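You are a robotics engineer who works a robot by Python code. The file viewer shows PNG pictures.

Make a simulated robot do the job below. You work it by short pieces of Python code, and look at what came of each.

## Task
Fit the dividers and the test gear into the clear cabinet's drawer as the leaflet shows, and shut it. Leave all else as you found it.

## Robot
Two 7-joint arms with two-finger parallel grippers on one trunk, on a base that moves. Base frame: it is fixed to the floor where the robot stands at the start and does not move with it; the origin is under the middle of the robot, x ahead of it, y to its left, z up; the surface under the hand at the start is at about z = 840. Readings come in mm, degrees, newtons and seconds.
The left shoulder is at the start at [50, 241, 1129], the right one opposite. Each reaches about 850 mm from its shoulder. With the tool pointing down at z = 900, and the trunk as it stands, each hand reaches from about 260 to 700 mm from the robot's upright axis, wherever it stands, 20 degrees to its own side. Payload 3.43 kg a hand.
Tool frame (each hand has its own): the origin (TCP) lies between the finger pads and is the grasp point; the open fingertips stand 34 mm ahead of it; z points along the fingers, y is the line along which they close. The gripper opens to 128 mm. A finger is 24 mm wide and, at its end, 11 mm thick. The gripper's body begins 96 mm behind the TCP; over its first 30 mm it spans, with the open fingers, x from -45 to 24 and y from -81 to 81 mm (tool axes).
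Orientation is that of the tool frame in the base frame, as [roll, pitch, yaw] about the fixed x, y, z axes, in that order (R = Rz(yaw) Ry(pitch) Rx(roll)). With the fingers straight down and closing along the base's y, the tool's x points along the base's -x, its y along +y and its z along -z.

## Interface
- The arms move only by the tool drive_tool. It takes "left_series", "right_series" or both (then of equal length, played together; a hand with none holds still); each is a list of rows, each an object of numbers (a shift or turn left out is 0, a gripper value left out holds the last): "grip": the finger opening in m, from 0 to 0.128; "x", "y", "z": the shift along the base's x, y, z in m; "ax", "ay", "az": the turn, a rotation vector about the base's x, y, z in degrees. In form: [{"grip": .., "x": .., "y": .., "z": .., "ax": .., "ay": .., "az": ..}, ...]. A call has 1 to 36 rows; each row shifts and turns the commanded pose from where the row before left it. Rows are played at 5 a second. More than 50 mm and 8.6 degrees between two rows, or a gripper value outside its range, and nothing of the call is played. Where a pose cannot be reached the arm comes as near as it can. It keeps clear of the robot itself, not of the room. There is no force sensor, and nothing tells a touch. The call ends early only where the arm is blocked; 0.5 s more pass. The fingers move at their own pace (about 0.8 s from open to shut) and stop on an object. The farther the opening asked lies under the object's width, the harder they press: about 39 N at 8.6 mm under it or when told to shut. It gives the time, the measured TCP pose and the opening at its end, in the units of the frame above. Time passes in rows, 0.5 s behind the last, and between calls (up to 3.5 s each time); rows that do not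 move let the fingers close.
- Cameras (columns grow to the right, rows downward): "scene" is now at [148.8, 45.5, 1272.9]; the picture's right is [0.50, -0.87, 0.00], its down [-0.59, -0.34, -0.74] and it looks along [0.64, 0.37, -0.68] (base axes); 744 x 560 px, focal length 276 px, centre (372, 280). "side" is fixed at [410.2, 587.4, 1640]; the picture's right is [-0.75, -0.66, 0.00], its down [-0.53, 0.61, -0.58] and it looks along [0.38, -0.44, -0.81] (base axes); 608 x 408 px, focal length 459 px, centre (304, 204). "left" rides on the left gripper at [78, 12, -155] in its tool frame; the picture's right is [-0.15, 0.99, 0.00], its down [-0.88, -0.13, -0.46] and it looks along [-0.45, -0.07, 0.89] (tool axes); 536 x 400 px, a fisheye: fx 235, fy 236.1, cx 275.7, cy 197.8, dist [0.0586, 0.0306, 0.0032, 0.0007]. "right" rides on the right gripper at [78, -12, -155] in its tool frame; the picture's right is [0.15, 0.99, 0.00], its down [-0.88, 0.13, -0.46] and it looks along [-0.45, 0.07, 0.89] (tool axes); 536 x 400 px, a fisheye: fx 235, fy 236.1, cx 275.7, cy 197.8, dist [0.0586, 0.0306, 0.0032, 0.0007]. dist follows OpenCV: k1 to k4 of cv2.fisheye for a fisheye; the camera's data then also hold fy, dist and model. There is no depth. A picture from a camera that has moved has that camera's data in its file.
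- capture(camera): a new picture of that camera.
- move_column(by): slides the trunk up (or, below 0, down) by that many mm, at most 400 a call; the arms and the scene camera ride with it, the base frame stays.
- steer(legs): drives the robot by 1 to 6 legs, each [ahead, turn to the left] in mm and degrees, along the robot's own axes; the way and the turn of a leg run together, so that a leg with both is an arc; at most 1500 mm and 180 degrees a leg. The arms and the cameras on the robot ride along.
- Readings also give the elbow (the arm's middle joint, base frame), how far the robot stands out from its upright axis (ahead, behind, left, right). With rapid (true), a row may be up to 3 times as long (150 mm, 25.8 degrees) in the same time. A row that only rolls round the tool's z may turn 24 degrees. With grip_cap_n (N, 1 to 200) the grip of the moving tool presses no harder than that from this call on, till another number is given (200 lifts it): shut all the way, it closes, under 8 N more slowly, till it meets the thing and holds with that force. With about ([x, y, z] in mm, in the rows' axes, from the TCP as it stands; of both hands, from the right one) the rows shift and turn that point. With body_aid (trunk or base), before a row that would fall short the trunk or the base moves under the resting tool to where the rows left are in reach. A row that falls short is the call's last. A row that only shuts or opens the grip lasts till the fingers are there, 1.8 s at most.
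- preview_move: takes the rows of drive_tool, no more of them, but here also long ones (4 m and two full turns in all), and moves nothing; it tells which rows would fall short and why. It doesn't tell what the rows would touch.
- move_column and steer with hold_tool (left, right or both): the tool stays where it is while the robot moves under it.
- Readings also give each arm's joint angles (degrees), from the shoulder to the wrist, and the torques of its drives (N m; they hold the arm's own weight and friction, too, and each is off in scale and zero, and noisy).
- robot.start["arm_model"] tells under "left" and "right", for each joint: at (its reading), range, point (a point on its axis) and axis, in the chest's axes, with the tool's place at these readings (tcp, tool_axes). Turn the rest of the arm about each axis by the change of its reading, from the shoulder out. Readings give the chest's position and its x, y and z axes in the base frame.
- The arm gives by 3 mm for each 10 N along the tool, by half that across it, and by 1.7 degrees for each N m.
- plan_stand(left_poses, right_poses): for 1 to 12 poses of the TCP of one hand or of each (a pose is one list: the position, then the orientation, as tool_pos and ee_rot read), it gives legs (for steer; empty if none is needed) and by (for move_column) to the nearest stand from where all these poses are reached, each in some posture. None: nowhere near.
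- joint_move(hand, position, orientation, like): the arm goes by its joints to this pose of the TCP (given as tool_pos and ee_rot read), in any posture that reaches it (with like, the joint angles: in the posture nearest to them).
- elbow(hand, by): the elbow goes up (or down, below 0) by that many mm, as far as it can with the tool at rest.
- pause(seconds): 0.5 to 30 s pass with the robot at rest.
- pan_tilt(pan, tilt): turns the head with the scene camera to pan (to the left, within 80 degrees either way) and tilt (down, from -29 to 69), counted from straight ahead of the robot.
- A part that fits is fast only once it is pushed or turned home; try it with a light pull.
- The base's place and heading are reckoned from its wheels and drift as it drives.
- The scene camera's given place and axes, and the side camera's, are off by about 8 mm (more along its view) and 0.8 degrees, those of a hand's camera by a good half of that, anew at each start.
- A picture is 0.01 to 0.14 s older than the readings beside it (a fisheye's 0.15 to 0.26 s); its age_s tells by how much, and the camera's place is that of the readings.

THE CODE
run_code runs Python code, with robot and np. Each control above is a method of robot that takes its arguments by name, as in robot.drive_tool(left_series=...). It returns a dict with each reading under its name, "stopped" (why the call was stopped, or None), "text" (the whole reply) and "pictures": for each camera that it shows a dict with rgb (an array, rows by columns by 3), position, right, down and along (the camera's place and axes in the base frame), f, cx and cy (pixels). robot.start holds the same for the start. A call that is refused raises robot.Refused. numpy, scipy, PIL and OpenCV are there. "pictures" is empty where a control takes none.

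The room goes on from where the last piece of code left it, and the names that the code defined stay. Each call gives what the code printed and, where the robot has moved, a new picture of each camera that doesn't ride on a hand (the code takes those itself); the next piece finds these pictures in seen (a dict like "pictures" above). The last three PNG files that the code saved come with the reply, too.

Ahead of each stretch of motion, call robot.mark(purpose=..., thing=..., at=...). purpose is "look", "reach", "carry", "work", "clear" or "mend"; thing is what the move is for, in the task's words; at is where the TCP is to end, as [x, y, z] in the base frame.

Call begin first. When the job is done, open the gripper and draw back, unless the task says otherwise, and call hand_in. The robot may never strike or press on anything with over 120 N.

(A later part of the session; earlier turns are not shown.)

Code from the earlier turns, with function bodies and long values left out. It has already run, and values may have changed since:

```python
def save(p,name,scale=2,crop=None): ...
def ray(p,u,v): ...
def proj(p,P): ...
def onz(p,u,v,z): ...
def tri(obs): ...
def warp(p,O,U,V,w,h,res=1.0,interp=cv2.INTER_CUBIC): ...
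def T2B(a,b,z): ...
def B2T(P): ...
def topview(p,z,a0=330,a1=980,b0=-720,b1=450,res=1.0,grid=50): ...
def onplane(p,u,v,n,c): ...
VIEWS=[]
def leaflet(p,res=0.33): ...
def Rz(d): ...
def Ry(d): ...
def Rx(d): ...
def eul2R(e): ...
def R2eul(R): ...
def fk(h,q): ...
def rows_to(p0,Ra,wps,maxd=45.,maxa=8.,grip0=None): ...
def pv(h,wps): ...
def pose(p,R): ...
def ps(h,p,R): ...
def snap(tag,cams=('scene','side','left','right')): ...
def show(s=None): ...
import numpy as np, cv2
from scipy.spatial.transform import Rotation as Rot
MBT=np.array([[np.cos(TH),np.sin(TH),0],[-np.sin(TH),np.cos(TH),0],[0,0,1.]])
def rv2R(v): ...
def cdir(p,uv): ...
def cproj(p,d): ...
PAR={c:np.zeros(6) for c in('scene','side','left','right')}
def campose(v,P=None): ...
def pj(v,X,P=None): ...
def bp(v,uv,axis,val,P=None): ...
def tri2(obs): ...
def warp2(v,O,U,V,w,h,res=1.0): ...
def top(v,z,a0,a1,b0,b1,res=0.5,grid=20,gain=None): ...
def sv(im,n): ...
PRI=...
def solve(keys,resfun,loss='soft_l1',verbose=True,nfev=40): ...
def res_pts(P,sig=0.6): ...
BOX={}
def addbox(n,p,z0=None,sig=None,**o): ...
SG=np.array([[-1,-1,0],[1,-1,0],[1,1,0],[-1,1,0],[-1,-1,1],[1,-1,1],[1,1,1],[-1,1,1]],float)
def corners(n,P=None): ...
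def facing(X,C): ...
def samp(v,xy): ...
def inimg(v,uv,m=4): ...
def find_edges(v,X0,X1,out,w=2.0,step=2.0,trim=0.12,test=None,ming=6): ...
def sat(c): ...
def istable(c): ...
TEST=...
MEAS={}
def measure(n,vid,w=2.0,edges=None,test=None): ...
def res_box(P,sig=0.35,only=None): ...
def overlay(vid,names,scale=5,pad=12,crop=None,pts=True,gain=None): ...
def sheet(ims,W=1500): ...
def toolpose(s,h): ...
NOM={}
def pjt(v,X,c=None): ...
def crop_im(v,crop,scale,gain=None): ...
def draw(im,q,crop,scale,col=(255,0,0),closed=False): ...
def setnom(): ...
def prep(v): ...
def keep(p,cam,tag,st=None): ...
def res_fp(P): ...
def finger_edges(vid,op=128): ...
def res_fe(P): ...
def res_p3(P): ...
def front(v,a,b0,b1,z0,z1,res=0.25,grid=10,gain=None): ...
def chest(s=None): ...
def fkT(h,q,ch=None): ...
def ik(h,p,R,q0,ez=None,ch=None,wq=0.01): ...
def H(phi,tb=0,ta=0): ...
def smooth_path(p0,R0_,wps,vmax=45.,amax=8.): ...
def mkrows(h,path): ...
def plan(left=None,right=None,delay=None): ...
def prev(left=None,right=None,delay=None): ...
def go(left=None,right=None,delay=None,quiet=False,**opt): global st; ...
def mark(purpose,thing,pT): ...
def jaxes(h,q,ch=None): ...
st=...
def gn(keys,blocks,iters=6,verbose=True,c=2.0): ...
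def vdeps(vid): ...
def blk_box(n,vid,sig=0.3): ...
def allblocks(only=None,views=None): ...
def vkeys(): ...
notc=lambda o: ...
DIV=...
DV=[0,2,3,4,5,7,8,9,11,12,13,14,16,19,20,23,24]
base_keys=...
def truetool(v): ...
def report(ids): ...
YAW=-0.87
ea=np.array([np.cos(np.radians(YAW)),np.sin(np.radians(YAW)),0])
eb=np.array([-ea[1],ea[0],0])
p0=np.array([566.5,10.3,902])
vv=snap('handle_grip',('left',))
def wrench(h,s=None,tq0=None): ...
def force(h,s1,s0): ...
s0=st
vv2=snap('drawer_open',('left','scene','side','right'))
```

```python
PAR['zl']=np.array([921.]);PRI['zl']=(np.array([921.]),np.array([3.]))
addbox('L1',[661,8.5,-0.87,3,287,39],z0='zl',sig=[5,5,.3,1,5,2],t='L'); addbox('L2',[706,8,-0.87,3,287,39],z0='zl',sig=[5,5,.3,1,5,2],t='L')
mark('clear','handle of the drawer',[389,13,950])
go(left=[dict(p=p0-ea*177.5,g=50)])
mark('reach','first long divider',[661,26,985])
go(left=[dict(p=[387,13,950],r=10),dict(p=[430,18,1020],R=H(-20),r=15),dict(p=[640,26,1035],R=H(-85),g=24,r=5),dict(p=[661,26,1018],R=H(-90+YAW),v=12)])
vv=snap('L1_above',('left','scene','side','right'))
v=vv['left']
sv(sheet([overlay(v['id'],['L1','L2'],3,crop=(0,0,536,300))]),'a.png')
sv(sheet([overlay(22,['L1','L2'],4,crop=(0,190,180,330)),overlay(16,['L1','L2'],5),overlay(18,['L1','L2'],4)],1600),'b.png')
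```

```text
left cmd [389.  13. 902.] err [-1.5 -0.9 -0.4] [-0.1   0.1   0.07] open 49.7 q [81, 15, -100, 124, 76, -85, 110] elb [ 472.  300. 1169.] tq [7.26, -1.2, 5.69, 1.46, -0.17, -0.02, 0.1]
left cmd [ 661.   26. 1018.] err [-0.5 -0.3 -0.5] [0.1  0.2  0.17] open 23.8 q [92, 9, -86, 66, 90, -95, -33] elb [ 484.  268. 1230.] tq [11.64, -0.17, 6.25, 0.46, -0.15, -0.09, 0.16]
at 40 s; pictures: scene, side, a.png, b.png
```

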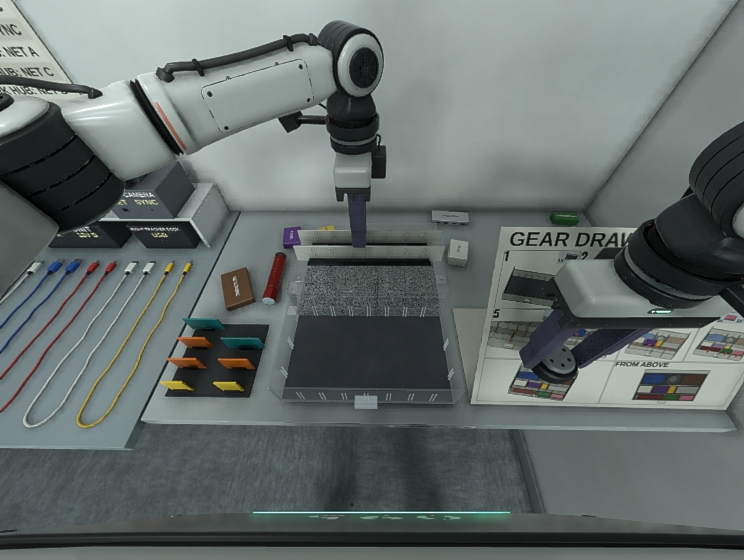

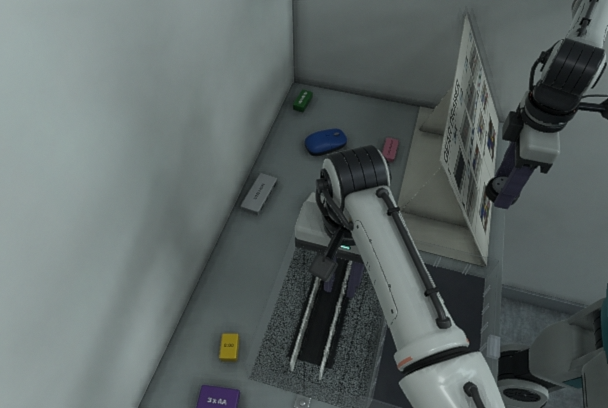

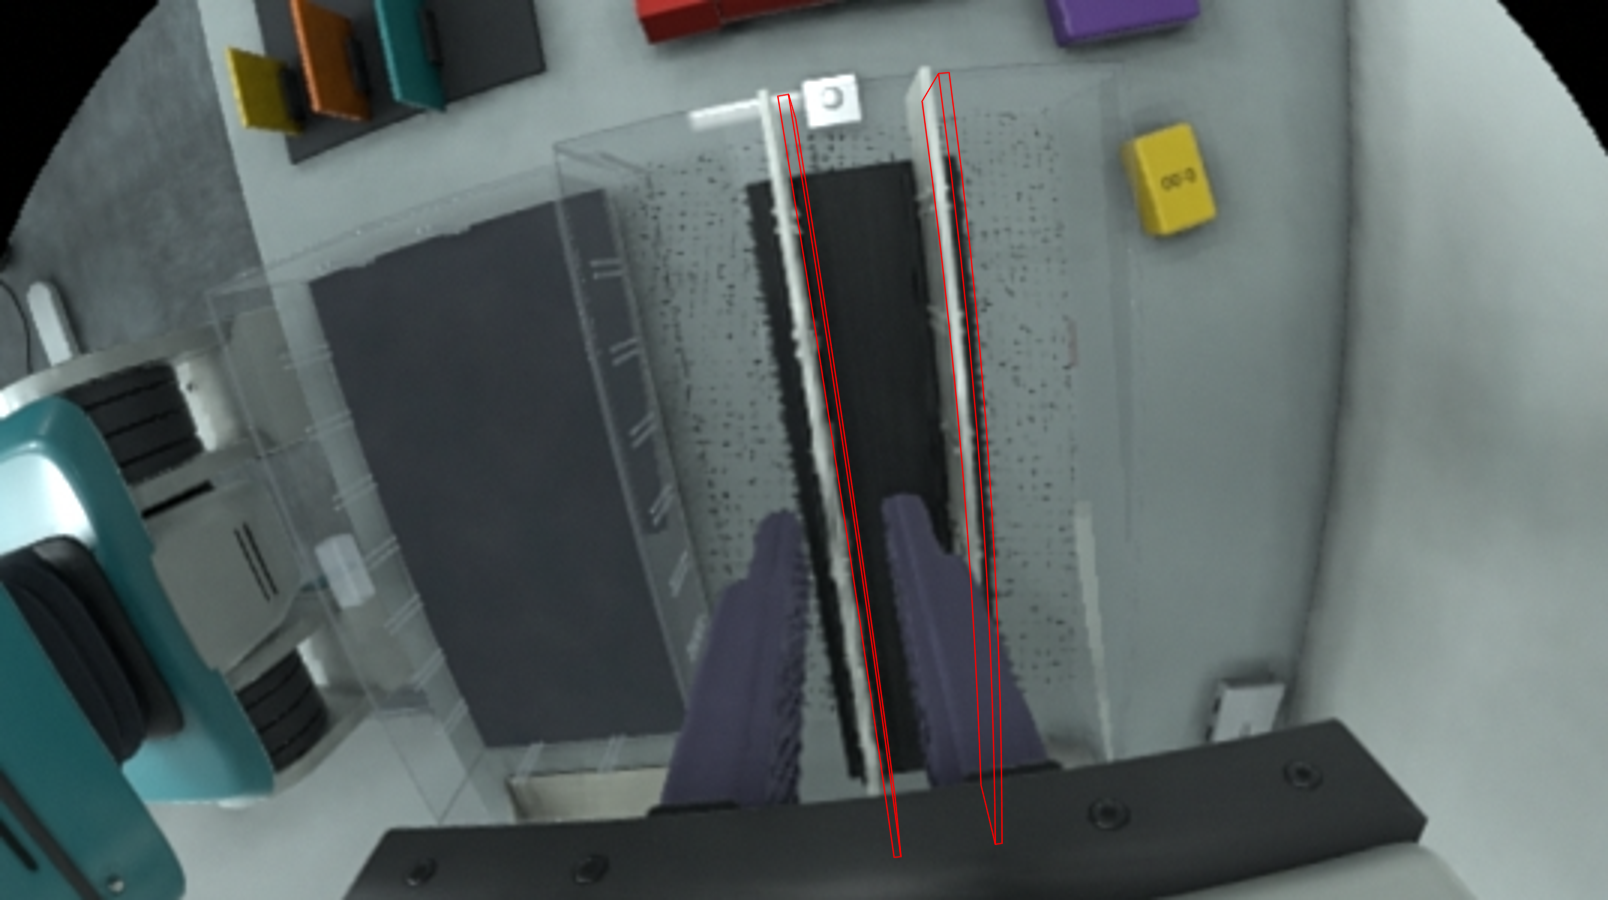

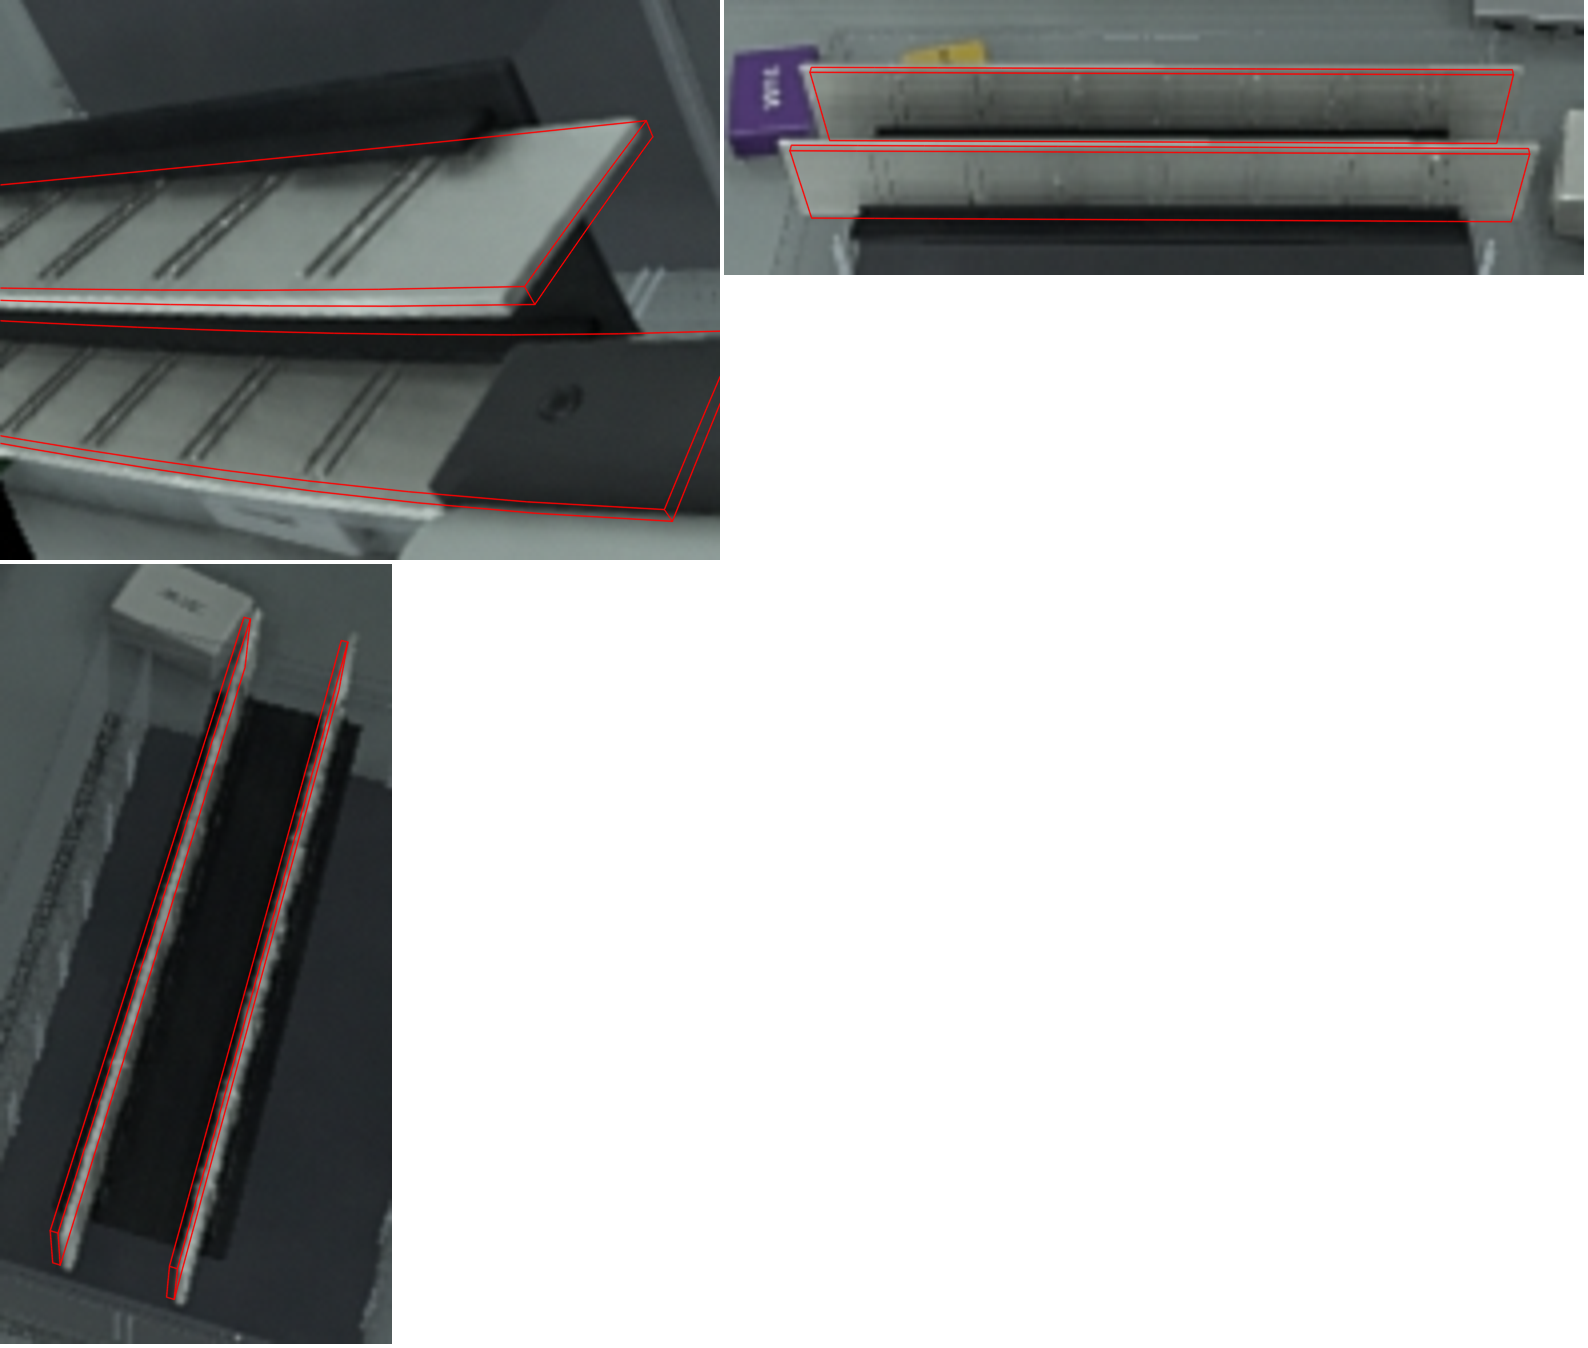

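```python
print([(x['id'],x['cam'],x['tag']) for x in VIEWS[24:]])
PAR['dr']=np.array([584.,10.,-0.87,848.]);PRI['dr']=(PAR['dr'].copy(),np.array([5,5,1,4.]))
PAR['dg']=np.array([169.,288.,36.,2.75,1.3,41.,95.]);PRI['dg']=(PAR['dg'].copy(),np.array([5,5,1,.3,1,4,4.]))
PAR['do']=np.array([177.]);PRI['do']=(PAR['do'].copy(),np.array([4.]))
DOPEN={}
def dstate(vid):
    if vid in DOPEN: return DOPEN[vid]
    return None if vid<=25 else 'do'
def D2T(X,P=None,key='do'):
    P=P or PAR; d=P['dr']; c,s=np.cos(np.radians(d[2])),np.sin(np.radians(d[2])); X=np.asarray(X,float)
    u=X[...,0]-(P[key][0] if key else 0); w=X[...,1]
    return np.stack([d[0]+c*u-s*w,d[1]+s*u+c*w,d[3]+X[...,2]],-1)
def T2D(X,P=None,key='do'):
    P=P or PAR; d=P['dr']; c,s=np.cos(np.radians(d[2])),np.sin(np.radians(d[2])); X=np.asarray(X,float)-[d[0],d[1],d[3]]
    return np.stack([c*X[...,0]+s*X[...,1]+(P[key][0] if key else 0),-s*X[...,0]+c*X[...,1],X[...,2]],-1)
def ribs(P=None):
    D,W,pt,s,r,u1,u2=(P or PAR)['dg']; C=[];E=[]
    for u in(r,D-r):
        for k in range(-3,4): C.append([u,k*pt,0]);E.append([0,s,0])
    for w in(W/2-r,-W/2+r):
        for u in(u1,u2): C.append([u,w,0]);E.append([s,0,0])
    return np.array(C,float),np.array(E,float)
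RIB={}
def measure_ribs(vid,w=2.0,zr=((7,20),(20,34)),which=None,minc=0.8):
    v=VIEWS[vid]; key=dstate(vid); C,E=ribs(); out=[]
    for k in (range(len(C)) if which is None else which):
        for z0,z1 in zr:
            zz=np.linspace(z0,z1,9); X=C[k]+np.outer(zz,[0,0,1]); uv=pj(v,D2T(X,key=key))
            if not inimg(v,uv,8).all(): continue
            tg=uv[-1]-uv[0]; Lp=np.linalg.norm(tg)
            if Lp<2.5: continue
            tg/=Lp; nr=np.array([-tg[1],tg[0]]); hs=abs((pj(v,D2T(X[4]+E[k],key=key))-uv[4])@nr)
            s=np.arange(-(hs+w+3),hs+w+3.01,0.25); pr3=samp(v,uv[:,None]+nr*s[None,:,None]).mean(0); pr=pr3.mean(1)
            if max(sat(c) for c in pr3)>0.3: continue
            best=None
            for o in np.arange(-w,w+.01,0.05):
                m=abs(s-o)<=hs+3; sg=0.95; t=np.exp(-(s[m]-o-hs)**2/2/sg**2)+np.exp(-(s[m]-o+hs)**2/2/sg**2)
                M=np.stack([t,np.ones(m.sum()),s[m]-o],1); co=np.linalg.lstsq(M,pr[m],rcond=None)[0]
                r0=pr[m]-M[:,1:]@np.linalg.lstsq(M[:,1:],pr[m],rcond=None)[0]; r1=pr[m]-M@co; q=1-(r1@r1)/(r0@r0+1e-9)
                if co[0]>0 and (best is None or (r0@r0-r1@r1)>best[0]): best=(r0@r0-r1@r1,o,q,co[0])
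            if best and best[2]>minc and best[3]>7 and abs(best[1])<w-.05: out.append((k,uv[4]+nr*best[1],best[1],hs))
    RIB[vid]=out; return out
def blk_rib(vid,sig=0.3):
    v=VIEWS[vid]; key=dstate(vid); K=np.array([o[0] for o in RIB[vid]]); D=cdir(v,np.array([o[1] for o in RIB[vid]]))
    def fn(P):
        C,R=campose(v,P); X0=D2T(ribs(P)[0][K],P,key); nn=np.cross((X0-C)@R,R[2]); nn/=np.linalg.norm(nn,axis=1,keepdims=True)
        return (D*nn).sum(1)*v['f']/sig
    return (vdeps(vid)+['dr','dg']+([key] if key else []),fn)
FLO={}
PAR['fi']=np.zeros(1);PRI['fi']=(np.zeros(1),np.array([.5]))
def floorc(P=None):
    P=P or PAR; D,W=P['dg'][:2]; e=P['fi'][0]; return np.array([[e,-W/2+e,0],[D-e,-W/2+e,0],[D-e,W/2-e,0],[e,W/2-e,0]])
def measure_floor(vid,w=2.0,edges=range(4)):
    v=VIEWS[vid]; X=D2T(floorc(),key=dstate(vid)); out=[]
    for k in edges:
        uv=find_edges(v,X[k],X[(k+1)%4],pj(v,X.mean(0)),w,trim=0.04,test=lambda i,o:i.mean()<0.72*o.mean() and sat(o)<0.2 and sat(i)<0.24 and i.mean()>25)
        if len(uv)>=4: out.append((k,uv,cdir(v,uv)))
    FLO[vid]=out
def blk_floor(vid,sig=0.4):
    v=VIEWS[vid]; key=dstate(vid); K=np.concatenate([[k]*len(d) for k,uv,d in FLO[vid]]); D=np.concatenate([d for k,uv,d in FLO[vid]]); W=np.concatenate([[v['f']/sig/max(1,(len(d)/5)**.5)]*len(d) for k,uv,d in FLO[vid]])
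    def fn(P):
        C,R=campose(v,P); X=(D2T(floorc(P),P,key)-C)@R; nn=np.cross(X[K],X[(K+1)%4]); nn/=np.linalg.norm(nn,axis=1,keepdims=True)
        return (D*nn).sum(1)*W
    return (vdeps(vid)+['dr','dg','fi']+([key] if key else []),fn)
def drblocks(views=None): return [blk_rib(i) for i in RIB if RIB[i] and (views is None or i in views)]+[blk_floor(i) for i in FLO if FLO[i] and (views is None or i in views)]
def ov_drawer(vid,scale=4,crop=None,gain=None,pts=True):
    v=VIEWS[vid]; key=dstate(vid); F=floorc(); q=pj(v,D2T(np.vstack([F,F+[0,0,42]]),key=key)); Hh,Ww=v['rgb'].shape[:2]
    crop=crop or (max(0,int(q[:,0].min()-6)),max(0,int(q[:,1].min()-6)),min(Ww,int(q[:,0].max()+6)),min(Hh,int(q[:,1].max()+6)))
    im=crop_im(v,crop,scale,gain); t=np.linspace(0,1,20)[:,None]
    for k in range(4): draw(im,pj(v,D2T(F[k]+(F[(k+1)%4]-F[k])*t,key=key)),crop,scale)
    for c in ribs()[0]: draw(im,pj(v,D2T(c+t*[0,0,39],key=key)),crop,scale)
    if pts:
        for uv in [o[1] for o in RIB.get(vid,[])]+[x for o in FLO.get(vid,[]) for x in o[1]]:
            cv2.circle(im,tuple(int(x) for x in ((uv+.5-crop[:2])*scale-.5)*16),24,(0,255,0),-1,cv2.LINE_AA,4)
    return im
PAR['do170']=np.array([170.]);PRI['do170']=(np.array([170.]),np.array([3.]))
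for i in(26,27,28,29): DOPEN[i]='do170'
for i in(30,31,32,33): DOPEN[i]='do181'
PAR['do181']=np.array([177.5]);PRI['do181']=(np.array([177.5]),np.array([3.]))
for i in(26,27,29,30,31,33,34,35,37):
    measure('mat',i,2.5)
    for n in DIV: measure(n,i,2)
for n in('yellow','purple'): measure(n,34,3)
gn(vkeys(),allblocks(),verbose=False)
sv(sheet([ov_drawer(i,3) for i in(22,24,34,35,37)]),'a.png')
```

```text
[(24, 'left', 'handle_above'), (25, 'left', 'handle_grip'), (26, 'left', 'drawer170'), (27, 'scene', 'drawer170'), (28, 'side', 'drawer170'), (29, 'right', 'drawer170'), (30, 'left', 'drawer_open'), (31, 'scene', 'drawer_open'), (32, 'side', 'drawer_open'), (33, 'right', 'drawer_open'), (34, 'left', 'L1_above'), (35, 'scene', 'L1_above'), (36, 'side', 'L1_above'), (37, 'right', 'L1_above')]
at 40 s; pictures: a.png
```

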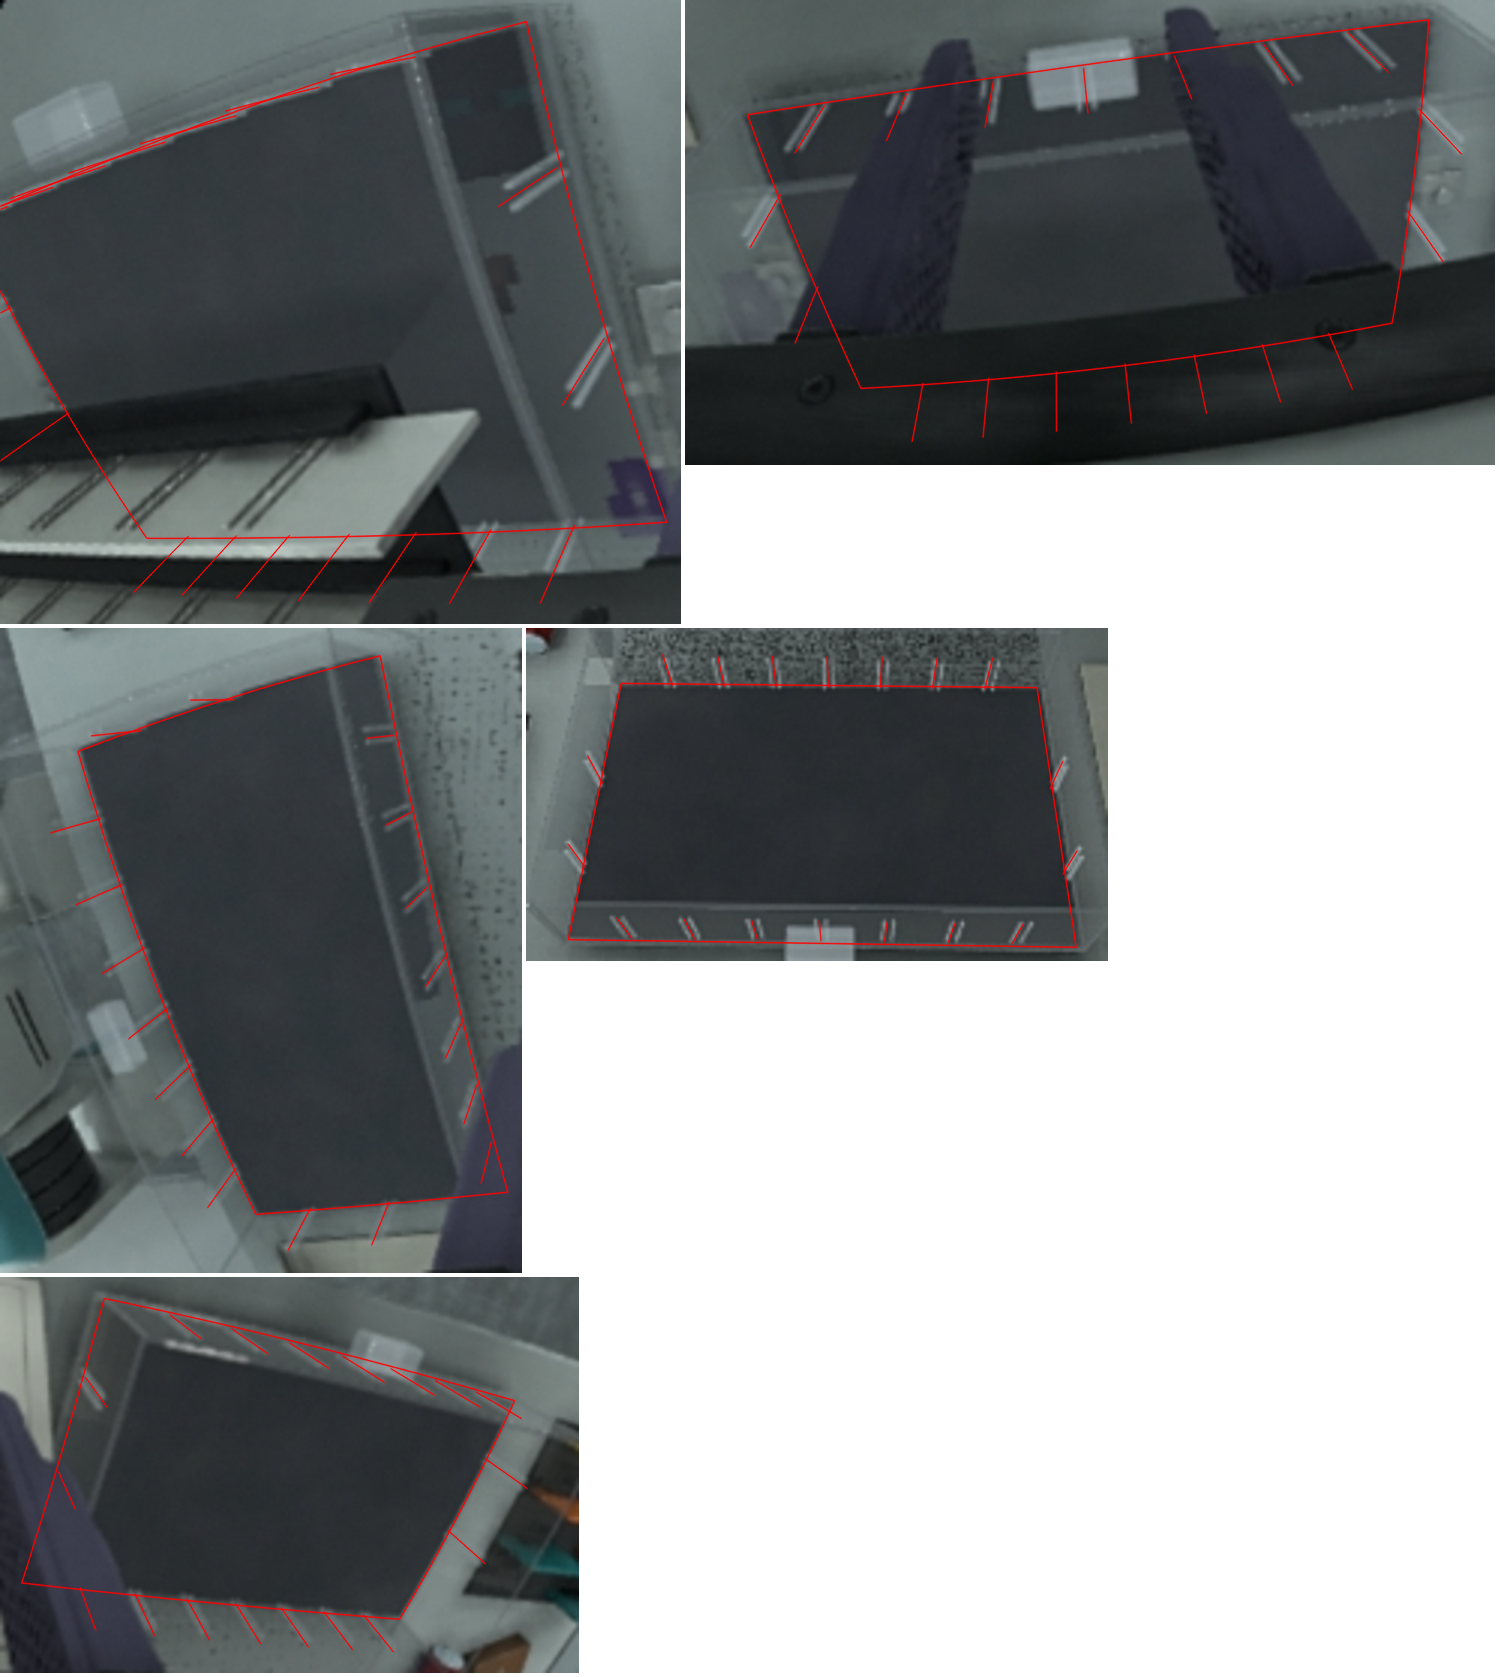

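```python
PAR['dg'][[1,5,6]]=[290,40,94]
DRV=[0,2,3,4,9,10,12,14,16,18,20,22,24,26,27,28,29,30,31,32,33,34,35,36,37]
PAR['zl'][:]=926; PRI['zl']=(np.array([926.]),np.array([3.]))
addbox('L1',[656,9,-0.87,3,289,40],z0='zl',sig=[5,5,.3,1,5,2],t='L'); addbox('L2',[701,8.3,-0.87,3,289,40],z0='zl',sig=[5,5,.3,1,5,2],t='L')
TEST['L']=lambda i,o: sat(i)<0.2 and i.mean()>o.mean()*1.1 and sat(o)<0.3
LV=[0,2,4,7,9,10,12,16,18,22,34,35]
def allkeys(): return base_keys+list(DIV)+['dr','dg','do','do170','do181','fi','zl','L1','L2']+XK+vkeys()
XK=[]
for it in range(3):
    for i in DRV: measure_ribs(i,2.0 if it<2 else 1.2); measure_floor(i,2 if it<2 else 1.3)
    for n in('L1','L2'):
        for i in LV: measure(n,i,2 if it<2 else 1.3)
    gn(allkeys(),allblocks()+drblocks(),verbose=it==2 and ['left','right','zt','dr','dg','do','do170','do181','fi','zl','L1','L2','zd'])
print({i:len(RIB[i]) for i in RIB})
report(range(20,38))
sv(sheet([overlay(34,['L1','L2'],4,crop=(230,10,360,280)),overlay(22,['L1','L2'],4,crop=(0,190,180,330)),overlay(16,['L1','L2'],5),ov_drawer(35,4)],1500),'a.png')
```

```text
left [-4.09, -0.49, -2.34, -0.02, -0.25, 0.12] +- [0.23, 0.26, 0.29, 0.06, 0.06, 0.06]
right [3.14, -1.53, -4.16, -0.19, -0.11, 0.16] +- [0.26, 0.31, 0.29, 0.07, 0.06, 0.06]
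zt [837.62] +- [0.51]
zd [842.95] +- [0.52]
dr [583.78, 9.75, -0.88, 846.62] +- [0.55, 0.3, 0.06, 0.49]
dg [166.52, 291.09, 36.42, 2.75, 1.09, 39.86, 95.03] +- [0.88, 0.92, 0.05, 0.3, 0.43, 0.44, 0.47]
do [176.11] +- [0.23]
do170 [168.85] +- [0.22]
do181 [175.83] +- [0.23]
fi [0.06] +- [0.43]
zl [933.11] +- [0.47]
L1 [656.53, 8.15, -0.71, 3.61, 289.81, 33.96] +- [0.38, 0.34, 0.07, 0.13, 0.38, 0.24]
L2 [700.56, 11.8, -0.86, 4.08, 281.8, 33.13] +- [0.42, 0.42, 0.07, 0.14, 0.58, 0.24]
{0: 4, 2: 13, 3: 15, 4: 13, 9: 8, 10: 27, 12: 9, 14: 10, 16: 9, 18: 27, 20: 19, 22: 17, 24: 16, 26: 14, 27: 9, 28: 26, 29: 18, 30: 14, 31: 10, 32: 25, 33: 22, 34: 33, 35: 9, 36: 17, 37: 29}
20 torch_above [ 467.8  -25.3 1044.1] -read [-0.9 -0.9 -0.9] -camread [-0.5 -0.3 -1.9] rot-read [-0.47  0.15 -0.06]
21 torch_grip [468.2 -37.5 880. ] -read [-0.6 -0.2  0.2] -camread [ 0.6  0.2 -0.2] rot-read [-0.02 -0.    0.04]
22 torch_down [677.6 227.1 881. ] -read [-1.1  0.7  1. ] -camread [-0.6 -1.3  0.6] rot-read [-0.05  0.46 -0.08]
24 handle_above [554.5   7.9 946.1] -read [ 1.  -1.1  0.1] -camread [-0.1 -0.8  0.1] rot-read [ 0.19 -0.    0.05]
25 handle_grip [565.2  10.7 902.4] -read [0.2 0.2 0. ] -camread [-0.2 -0.2 -0. ] rot-read [-0.08 -0.06  0.12]
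26 drawer170 [396.4  12.7 902.2] -read [0.5 0.3 0.4] -camread [ 1.2 -0.1 -1.3] rot-read [-0.03  0.02  0.09]
29 drawer170 [ 422.4 -237.7 1018.7] -read [-0.1 -0.1  0.5] -camread [ 0.   0.  -0.1] rot-read [-0.02  0.03  0.05]
30 drawer_open [389.4  12.9 902. ] -read [ 0.3  0.9 -0.3] -camread [-1.1 -0.1 -0.9] rot-read [-0.    0.06  0.19]
33 drawer_open [ 423.  -237.5 1018.5] -read [-0.1 -0.2  0.7] -camread [-0.  -0.6 -0.5] rot-read [-0.02  0.06  0.07]
34 L1_above [ 660.8   26.4 1018.6] -read [0.3 0.7 1.1] -camread [1.2 0.4 0.4] rot-read [-0.   -0.05  0.01]
37 L1_above [ 422.3 -237.4 1018.2] -read [-0.3  0.1  0.2] -camread [-0.3 -0.5 -0.5] rot-read [0.01 0.07 0.07]
at 40 s; pictures: a.png
```

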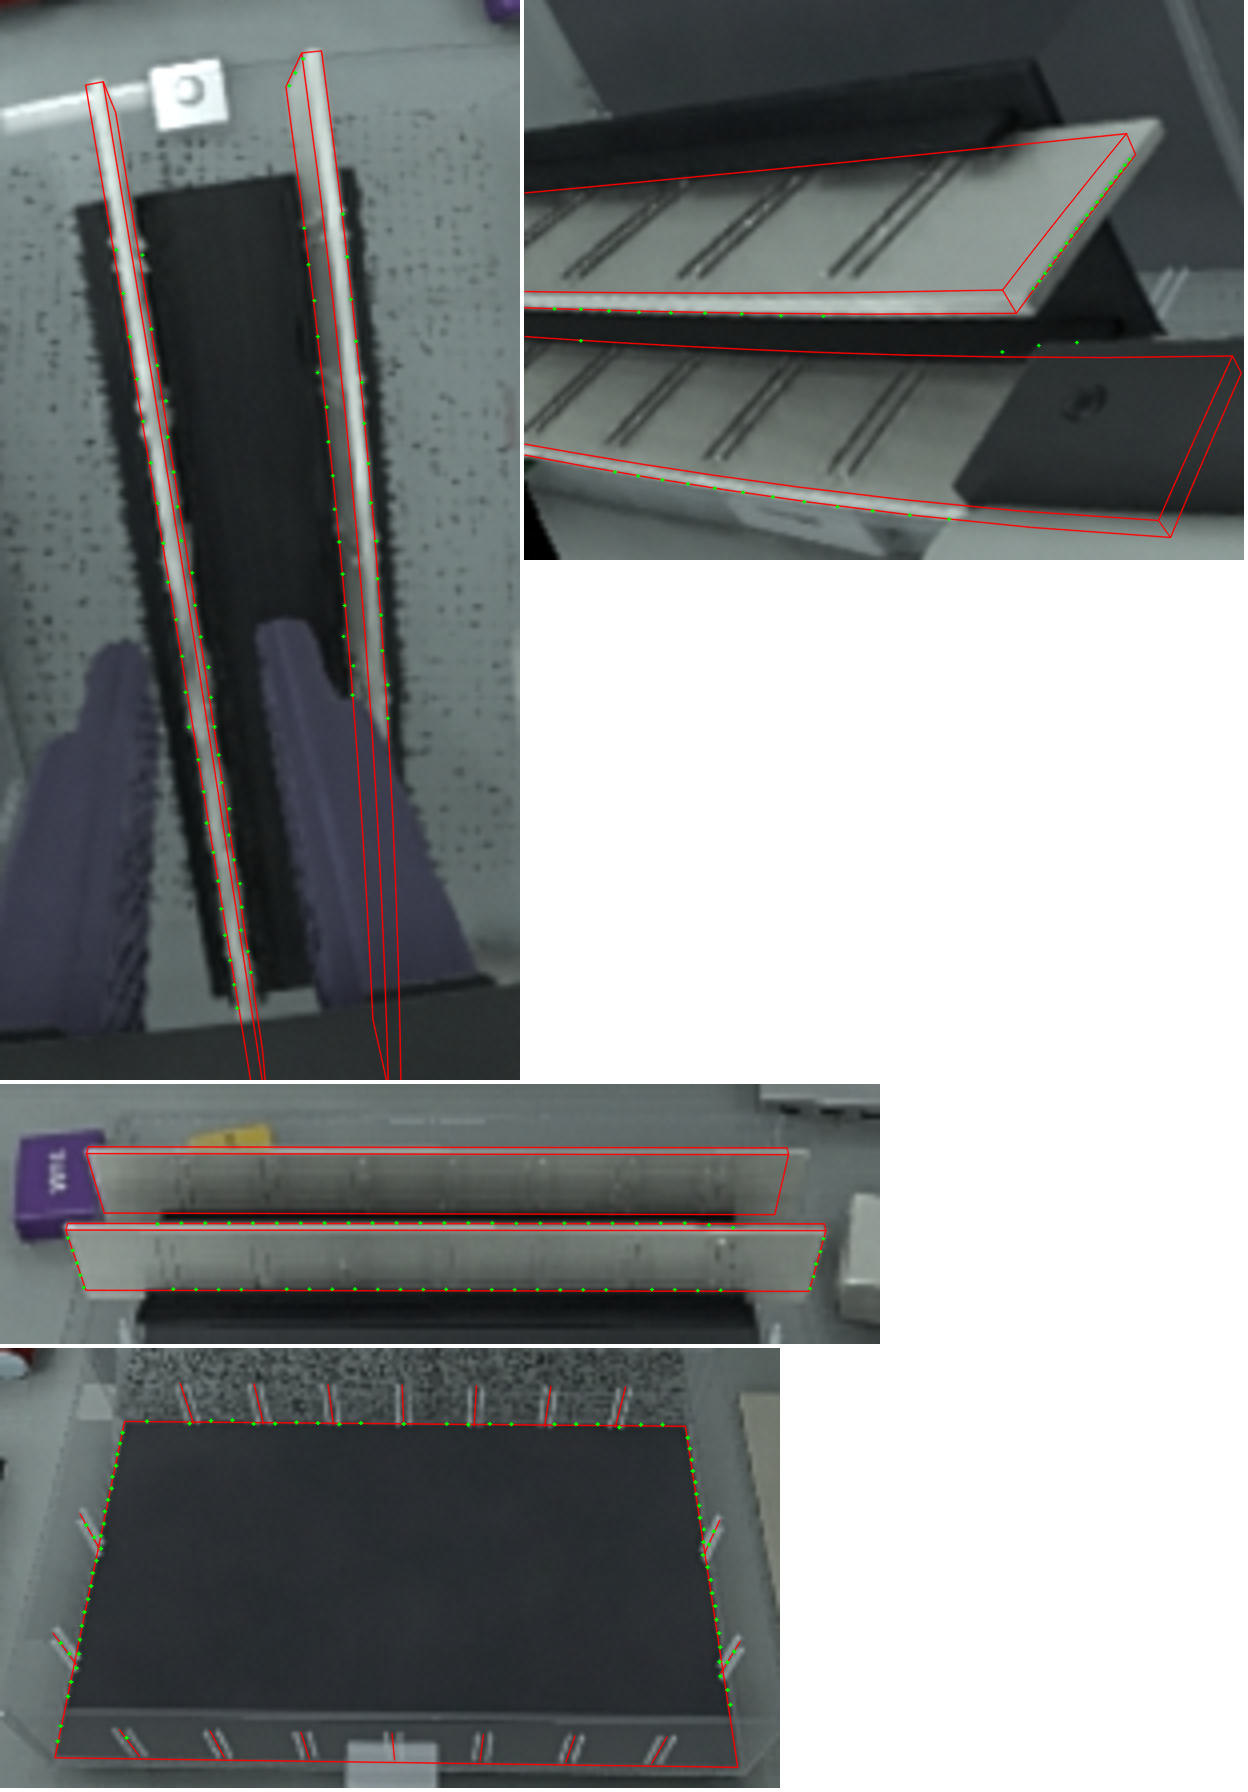

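```python
def measureL(n,vid,w=1.5):
    measure(n,vid,w); MEAS[(n,vid)]=[m for m in MEAS[(n,vid)] if m[0]>3 or m[1]>3]
    if vid==22 and n=='L1':
        MEAS[(n,vid)]=[m for m in MEAS[(n,vid)] if (m[0],m[1])!=(2,6)]
        v=VIEWS[22];X=corners(n); uv=find_edges(v,X[3],X[7],pj(v,X.mean(0)),4,test=lambda i,o:i.mean()>o.mean()*1.3); MEAS[(n,vid)].append((3,7,uv,cdir(v,uv)))
PAR['zl'][:]=927; PRI['zl']=(np.array([927.]),np.array([3.]))
addbox('L1',[656.5,8.7,-0.87,3.3,290,40],z0='zl',sig=[5,5,.2,1,1,.3],t='L'); addbox('L2',[700.6,8.0,-0.87,3.3,290,40],z0='zl',sig=[5,5,.2,1,.5,.3],t='L')
for it in range(2):
    for n in('L1','L2'):
        for i in LV: measureL(n,i,1.5)
    gn(allkeys(),allblocks()+drblocks(),verbose=it==1 and ['left','zt','dr','dg','do','zl','L1','L2'])
c=PAR['L1']; pk=np.array([c[0],c[1],0])+eb*18.2; pk[2]=PAR['zl'][0]+c[5]-22+34; print(pk)
s1=D2T([PAR['dg'][5],18.2,0]); print('slot',s1)
go(left=[dict(p=[pk[0],pk[1],pk[2]+18],v=20),dict(p=pk,v=9),dict(g=0)],grip_cap_n=200)
vg=snap('L1_grip',('left',))
print(st['left_opening'])
sv(overlay(vg['left']['id'],['L1'],3,crop=(130,0,430,290),pts=False),'a.png')
```

```text
left [-3.87, -0.84, -2.42, -0.11, -0.31, 0.09] +- [0.23, 0.26, 0.29, 0.06, 0.06, 0.06]
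zt [838.13] +- [0.5]
dr [583.45, 9.91, -0.88, 847.09] +- [0.55, 0.3, 0.06, 0.48]
dg [166.51, 290.78, 36.38, 2.75, 1.12, 39.79, 94.79] +- [0.88, 0.91, 0.05, 0.3, 0.43, 0.44, 0.47]
do [175.86] +- [0.22]
zl [926.17] +- [0.48]
L1 [656.96, 8.67, -0.87, 3.26, 290.47, 40.1] +- [0.38, 0.34, 0.07, 0.18, 0.35, 0.24]
L2 [701.21, 8.44, -0.88, 3.01, 289.76, 39.89] +- [0.41, 0.45, 0.07, 0.21, 0.48, 0.24]
[657.23755653  26.86957592 978.27607126]
slot [447.67731357  30.19616993 847.08706592]
left cmd [657.2  26.9 978.3] err [-0.9 -1.4 -0.8] [0.1  0.2  0.17] open 1.8 q [88, 10, -88, 68, 88, -91, -33] elb [ 482.  273. 1210.] tq [11.33, -0.75, 6.3, 0.05, -0.25, 0.02, 0.11]
1.8
at 42 s; pictures: scene, side, a.png
```

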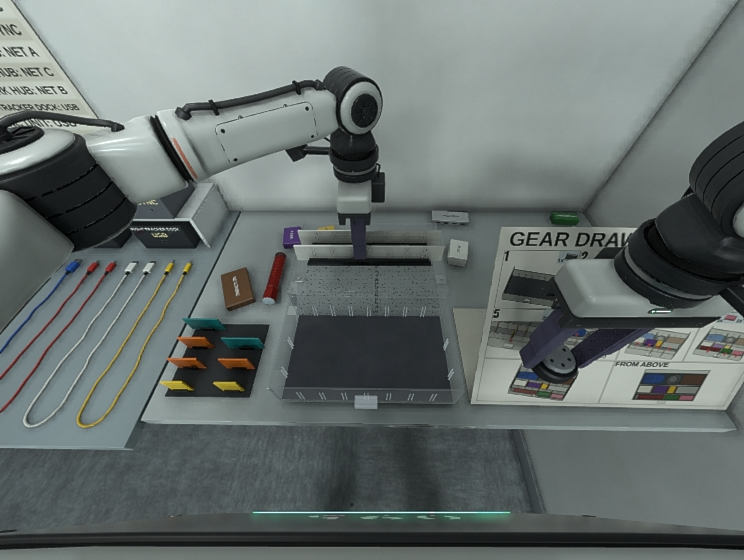

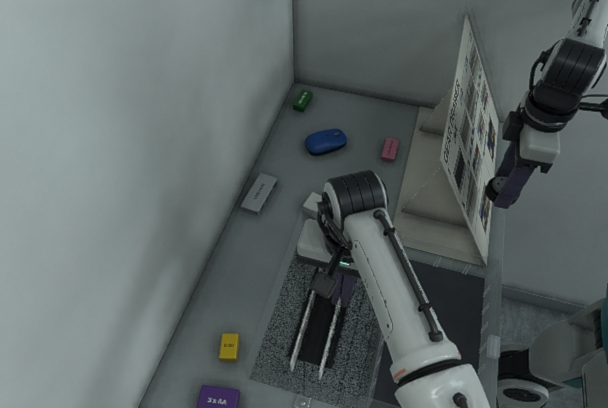

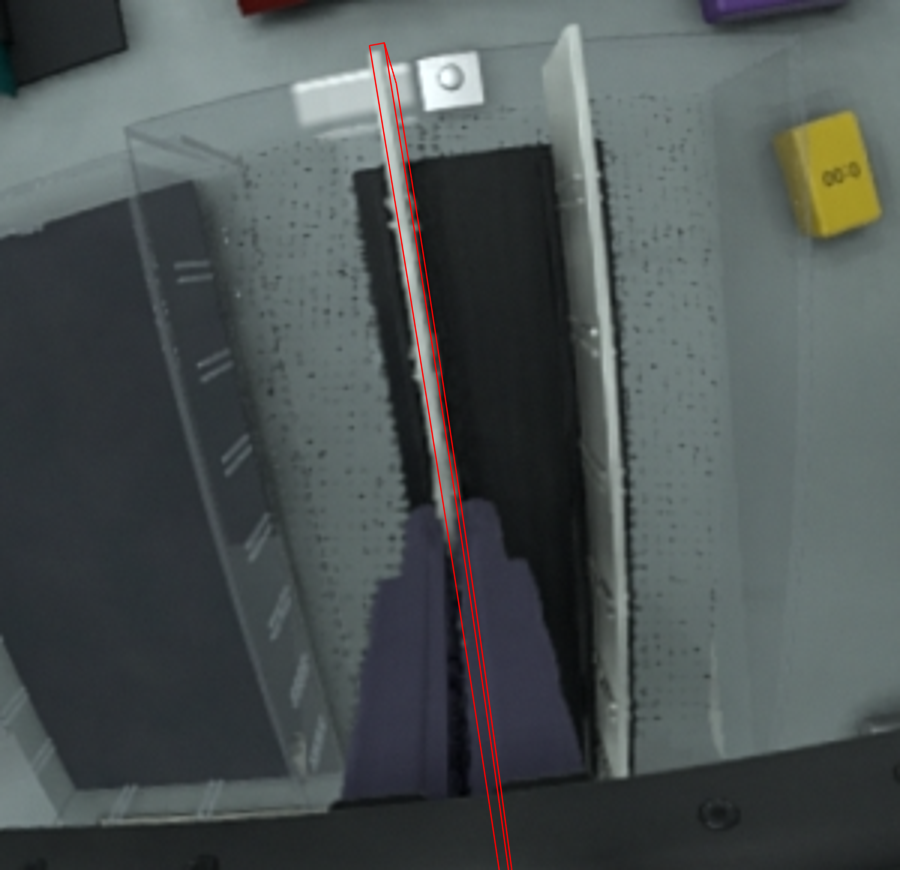

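```python
hv=np.array([s1[0],s1[1],970.])
mark('carry','first long divider',[s1[0],s1[1],899])
go(left=[dict(p=pk+[0,0,16],v=10),dict(p=pk+[-6,0,30],r=5),dict(p=[500,29.4,1000],r=8),dict(p=hv+[0,0,10],r=3),dict(p=hv,v=6)])
vh=snap('L1_hover',('left','scene','side','right'))
def localize(ids,objs=('mat','drive','purple','yellow'),w=2.0,floor=True,it=2,divs=()):
    for k in range(it):
        ww=w if k==0 else 1.3
        for i in ids:
            if floor: measure_ribs(i,ww); measure_floor(i,ww)
            for n in tuple(objs)+tuple(divs): measure(n,i,ww)
        gn(['v%d'%i for i in ids if VIEWS[i]['cam']!='side'],allblocks(views=ids)+drblocks(ids),verbose=False)
src=__import__('inspect')
ids=[x['id'] for x in vh.values()]
localize([vg['left']['id']],objs=('mat','yellow','purple'))
localize(ids,objs=('mat',),divs=list(DIV)); report([vg['left']['id']]+ids)
print({i:len(RIB[i]) for i in ids})
sv(ov_drawer(ids[0],3,crop=(60,0,536,290)),'a.png')
sv(sheet([crop_im(vh['right'],(310,140,500,280),5),crop_im(vh['scene'],(255,290,485,420),5)],2200),'b.png')
```

```text
left cmd [447.7  30.2 970. ] err [-1.8  0.7  0. ] [0.2  0.2  0.17] open 1.8 q [86, 21, -89, 119, 87, -92, 7] elb [ 470.  332. 1200.] tq [8.25, -0.48, 6.34, 0.14, -0.17, -0.02, 0.07]
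38 L1_grip [657.8  27.4 978.4] -read [1.4 1.9 0.9] -camread [ 1.7  0.8 -1.1] rot-read [0.06 0.03 0.05]
39 L1_hover [447.3  31.  971.4] -read [1.5 0.1 1.4] -camread [0.7 0.6 2.5] rot-read [-0.05 -0.11  0.13]
42 L1_hover [ 422.5 -237.4 1018.7] -read [-0.2  0.3  0.5] -camread [-0.2 -0.5 -0.2] rot-read [-0.02  0.04  0.06]
{39: 23, 40: 9, 41: 18, 42: 28}
at 44 s; pictures: scene, side, a.png
```

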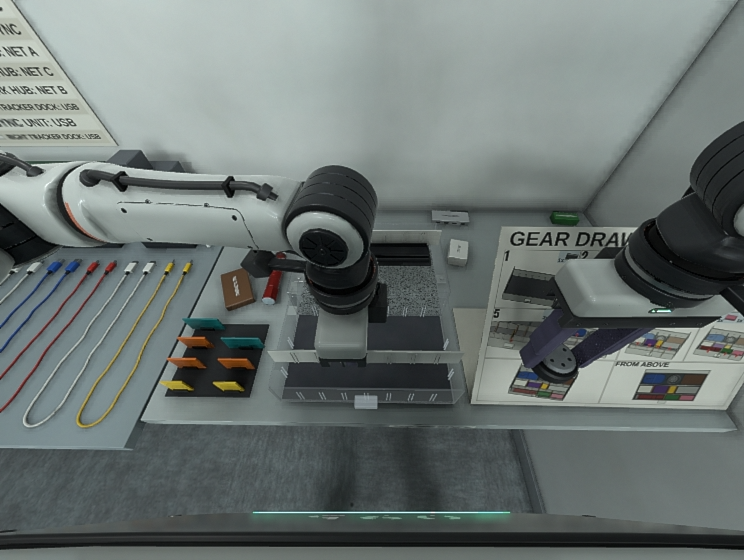

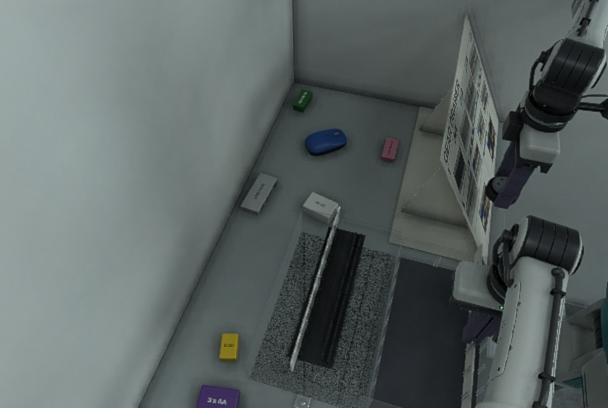

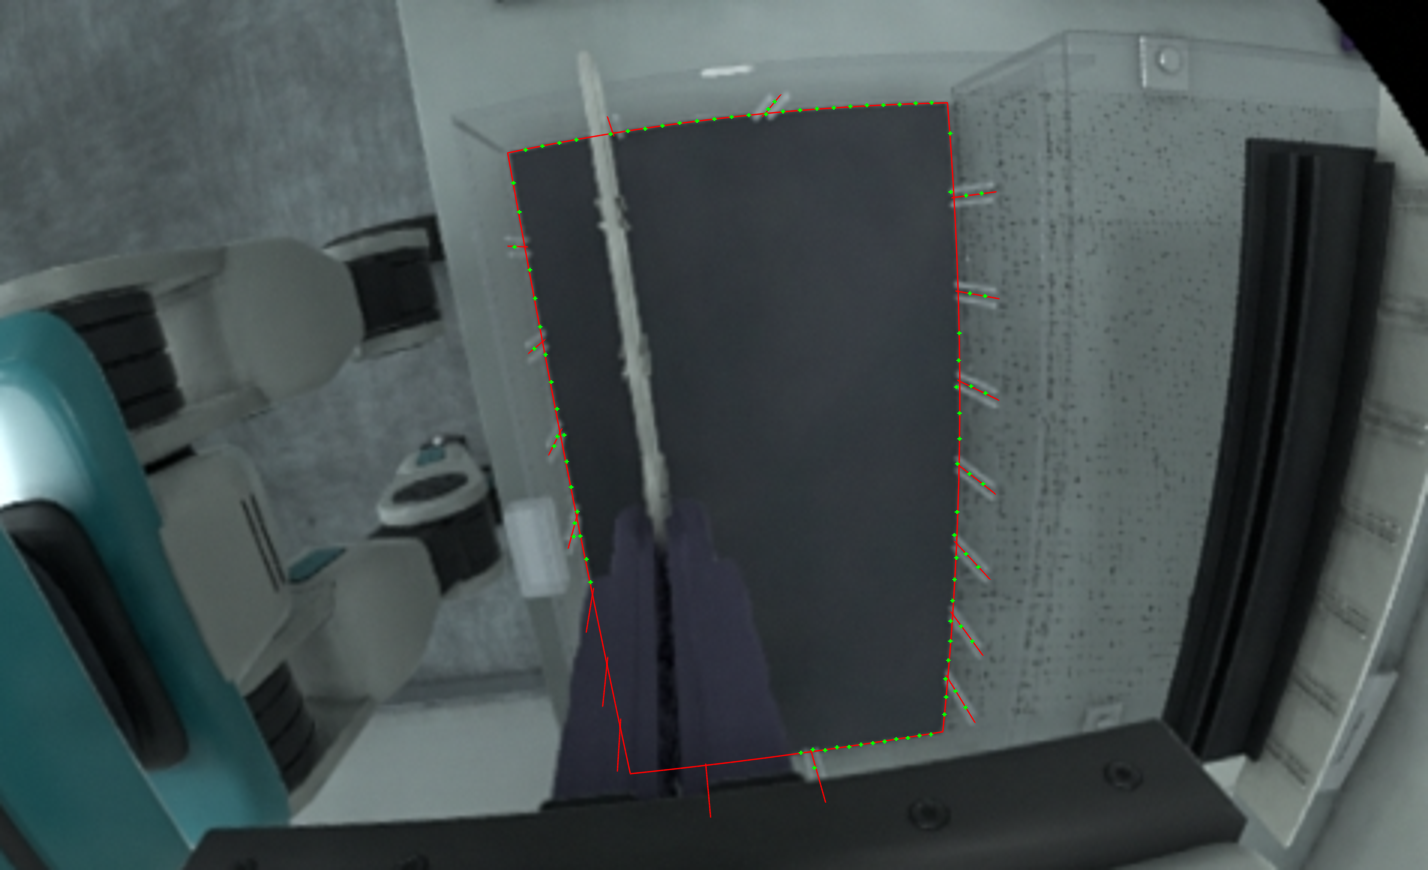

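```python
def corners(n,P=None):
    P=P or PAR; p=P[n]; z0=BOX[n]['z0']
    c,s=np.cos(np.radians(p[2])),np.sin(np.radians(p[2])); Q=np.array([[c,-s,0],[s,c,0],[0,0,1]])
    if len(p)>6:
        return ((SG-[0,0,.5])*[p[3]/2,p[4]/2,p[5]])@(Q@rv2R(np.radians([p[7],p[8],0]))).T+[p[0],p[1],p[6]+p[5]/2]
    z0=P['zt'][0] if z0 is None else (P[z0][0] if isinstance(z0,str) else z0)
    return (SG*[p[3]/2,p[4]/2,p[5]])@Q.T+[p[0],p[1],z0]
def held(n,src,vg,vh,sig=(1,1,.3,.3,.5,.3,1,.3,.3)):
    """free box n: the box src as gripped in view vg, carried to the tool pose of view vh"""
    p0,R0_=truetool(vg); p1,R1=truetool(vh); c=corners(src).mean(0); p=PAR[src]; Q=Rz(p[2])
    c1=p1+R1@R0_.T@(c-p0); Q1=R1@R0_.T@Q; yaw=np.degrees(np.arctan2(Q1[1,0],Q1[0,0])); e=Rot.from_matrix(Rz(-yaw)@Q1).as_rotvec(degrees=True)
    addbox(n,[c1[0],c1[1],yaw,p[3],p[4],p[5],c1[2]-p[5]/2,e[0],e[1]],z0=0.,sig=sig,t=BOX[src].get('t',src)); print(n,'prior',np.round(PAR[n],2))
held('L1h','L1',vg['left'],vh['left'])
TEST['L']=lambda i,o: sat(i)<0.2 and i.mean()>o.mean()*1.1 and (sat(o)<0.3 or o.mean()<60) and o[2]<o[1]*1.25
for it in range(2):
    for i in ids: measure('L1h',i,1.5)
    gn(['L1h'],allblocks(only=['L1h']),verbose=it==1)
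XK+=['L1h']
gn(allkeys(),allblocks()+drblocks(),verbose=['left','dr','dg','do','L1h'])
def ends(n):
    X=T2D(corners(n)); return np.round((X[0]+X[1])/2,2),np.round((X[2]+X[3])/2,2)
print(ends('L1h'),'u1',PAR['dg'][5],'W/2',PAR['dg'][1]/2)
sv(sheet([overlay(ids[0],['L1h'],5,crop=(225,5,310,200)),overlay(ids[3],['L1h'],6,5),overlay(ids[1],['L1h'],6,6),overlay(ids[2],['L1h'],4,crop=(440,250,510,408))],1700),'a.png')
```

```text
L1h prior [ 4.4662e+02  1.2270e+01 -7.9000e-01  3.2600e+00  2.9047e+02  4.0100e+01
  9.1920e+02 -1.0000e-02 -1.4000e-01]
L1h [447.06, 12.3, -0.73, 3.17, 289.96, 40.14, 919.77, -0.11, -0.16] +- [0.09, 0.23, 0.05, 0.12, 0.37, 0.28, 0.31, 0.18, 0.16]
left [-3.93, -0.87, -2.58, -0.11, -0.3, 0.08] +- [0.21, 0.25, 0.28, 0.05, 0.05, 0.05]
dr [583.19, 9.81, -0.88, 846.97] +- [0.52, 0.26, 0.05, 0.43]
dg [166.49, 290.75, 36.4, 2.75, 1.12, 39.74, 94.67] +- [0.87, 0.9, 0.04, 0.3, 0.43, 0.44, 0.46]
do [175.76] +- [0.2]
L1h [446.88, 12.22, -0.74, 3.16, 290.05, 40.12, 919.72, -0.06, -0.14] +- [0.28, 0.36, 0.08, 0.12, 0.41, 0.28, 0.5, 0.18, 0.16]
(array([  39.84, -144.74,   72.9 ]), array([ 39.14, 145.31,  72.6 ])) u1 39.73707167438514 W/2 145.37597855405414
at 44 s; pictures: a.png
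```

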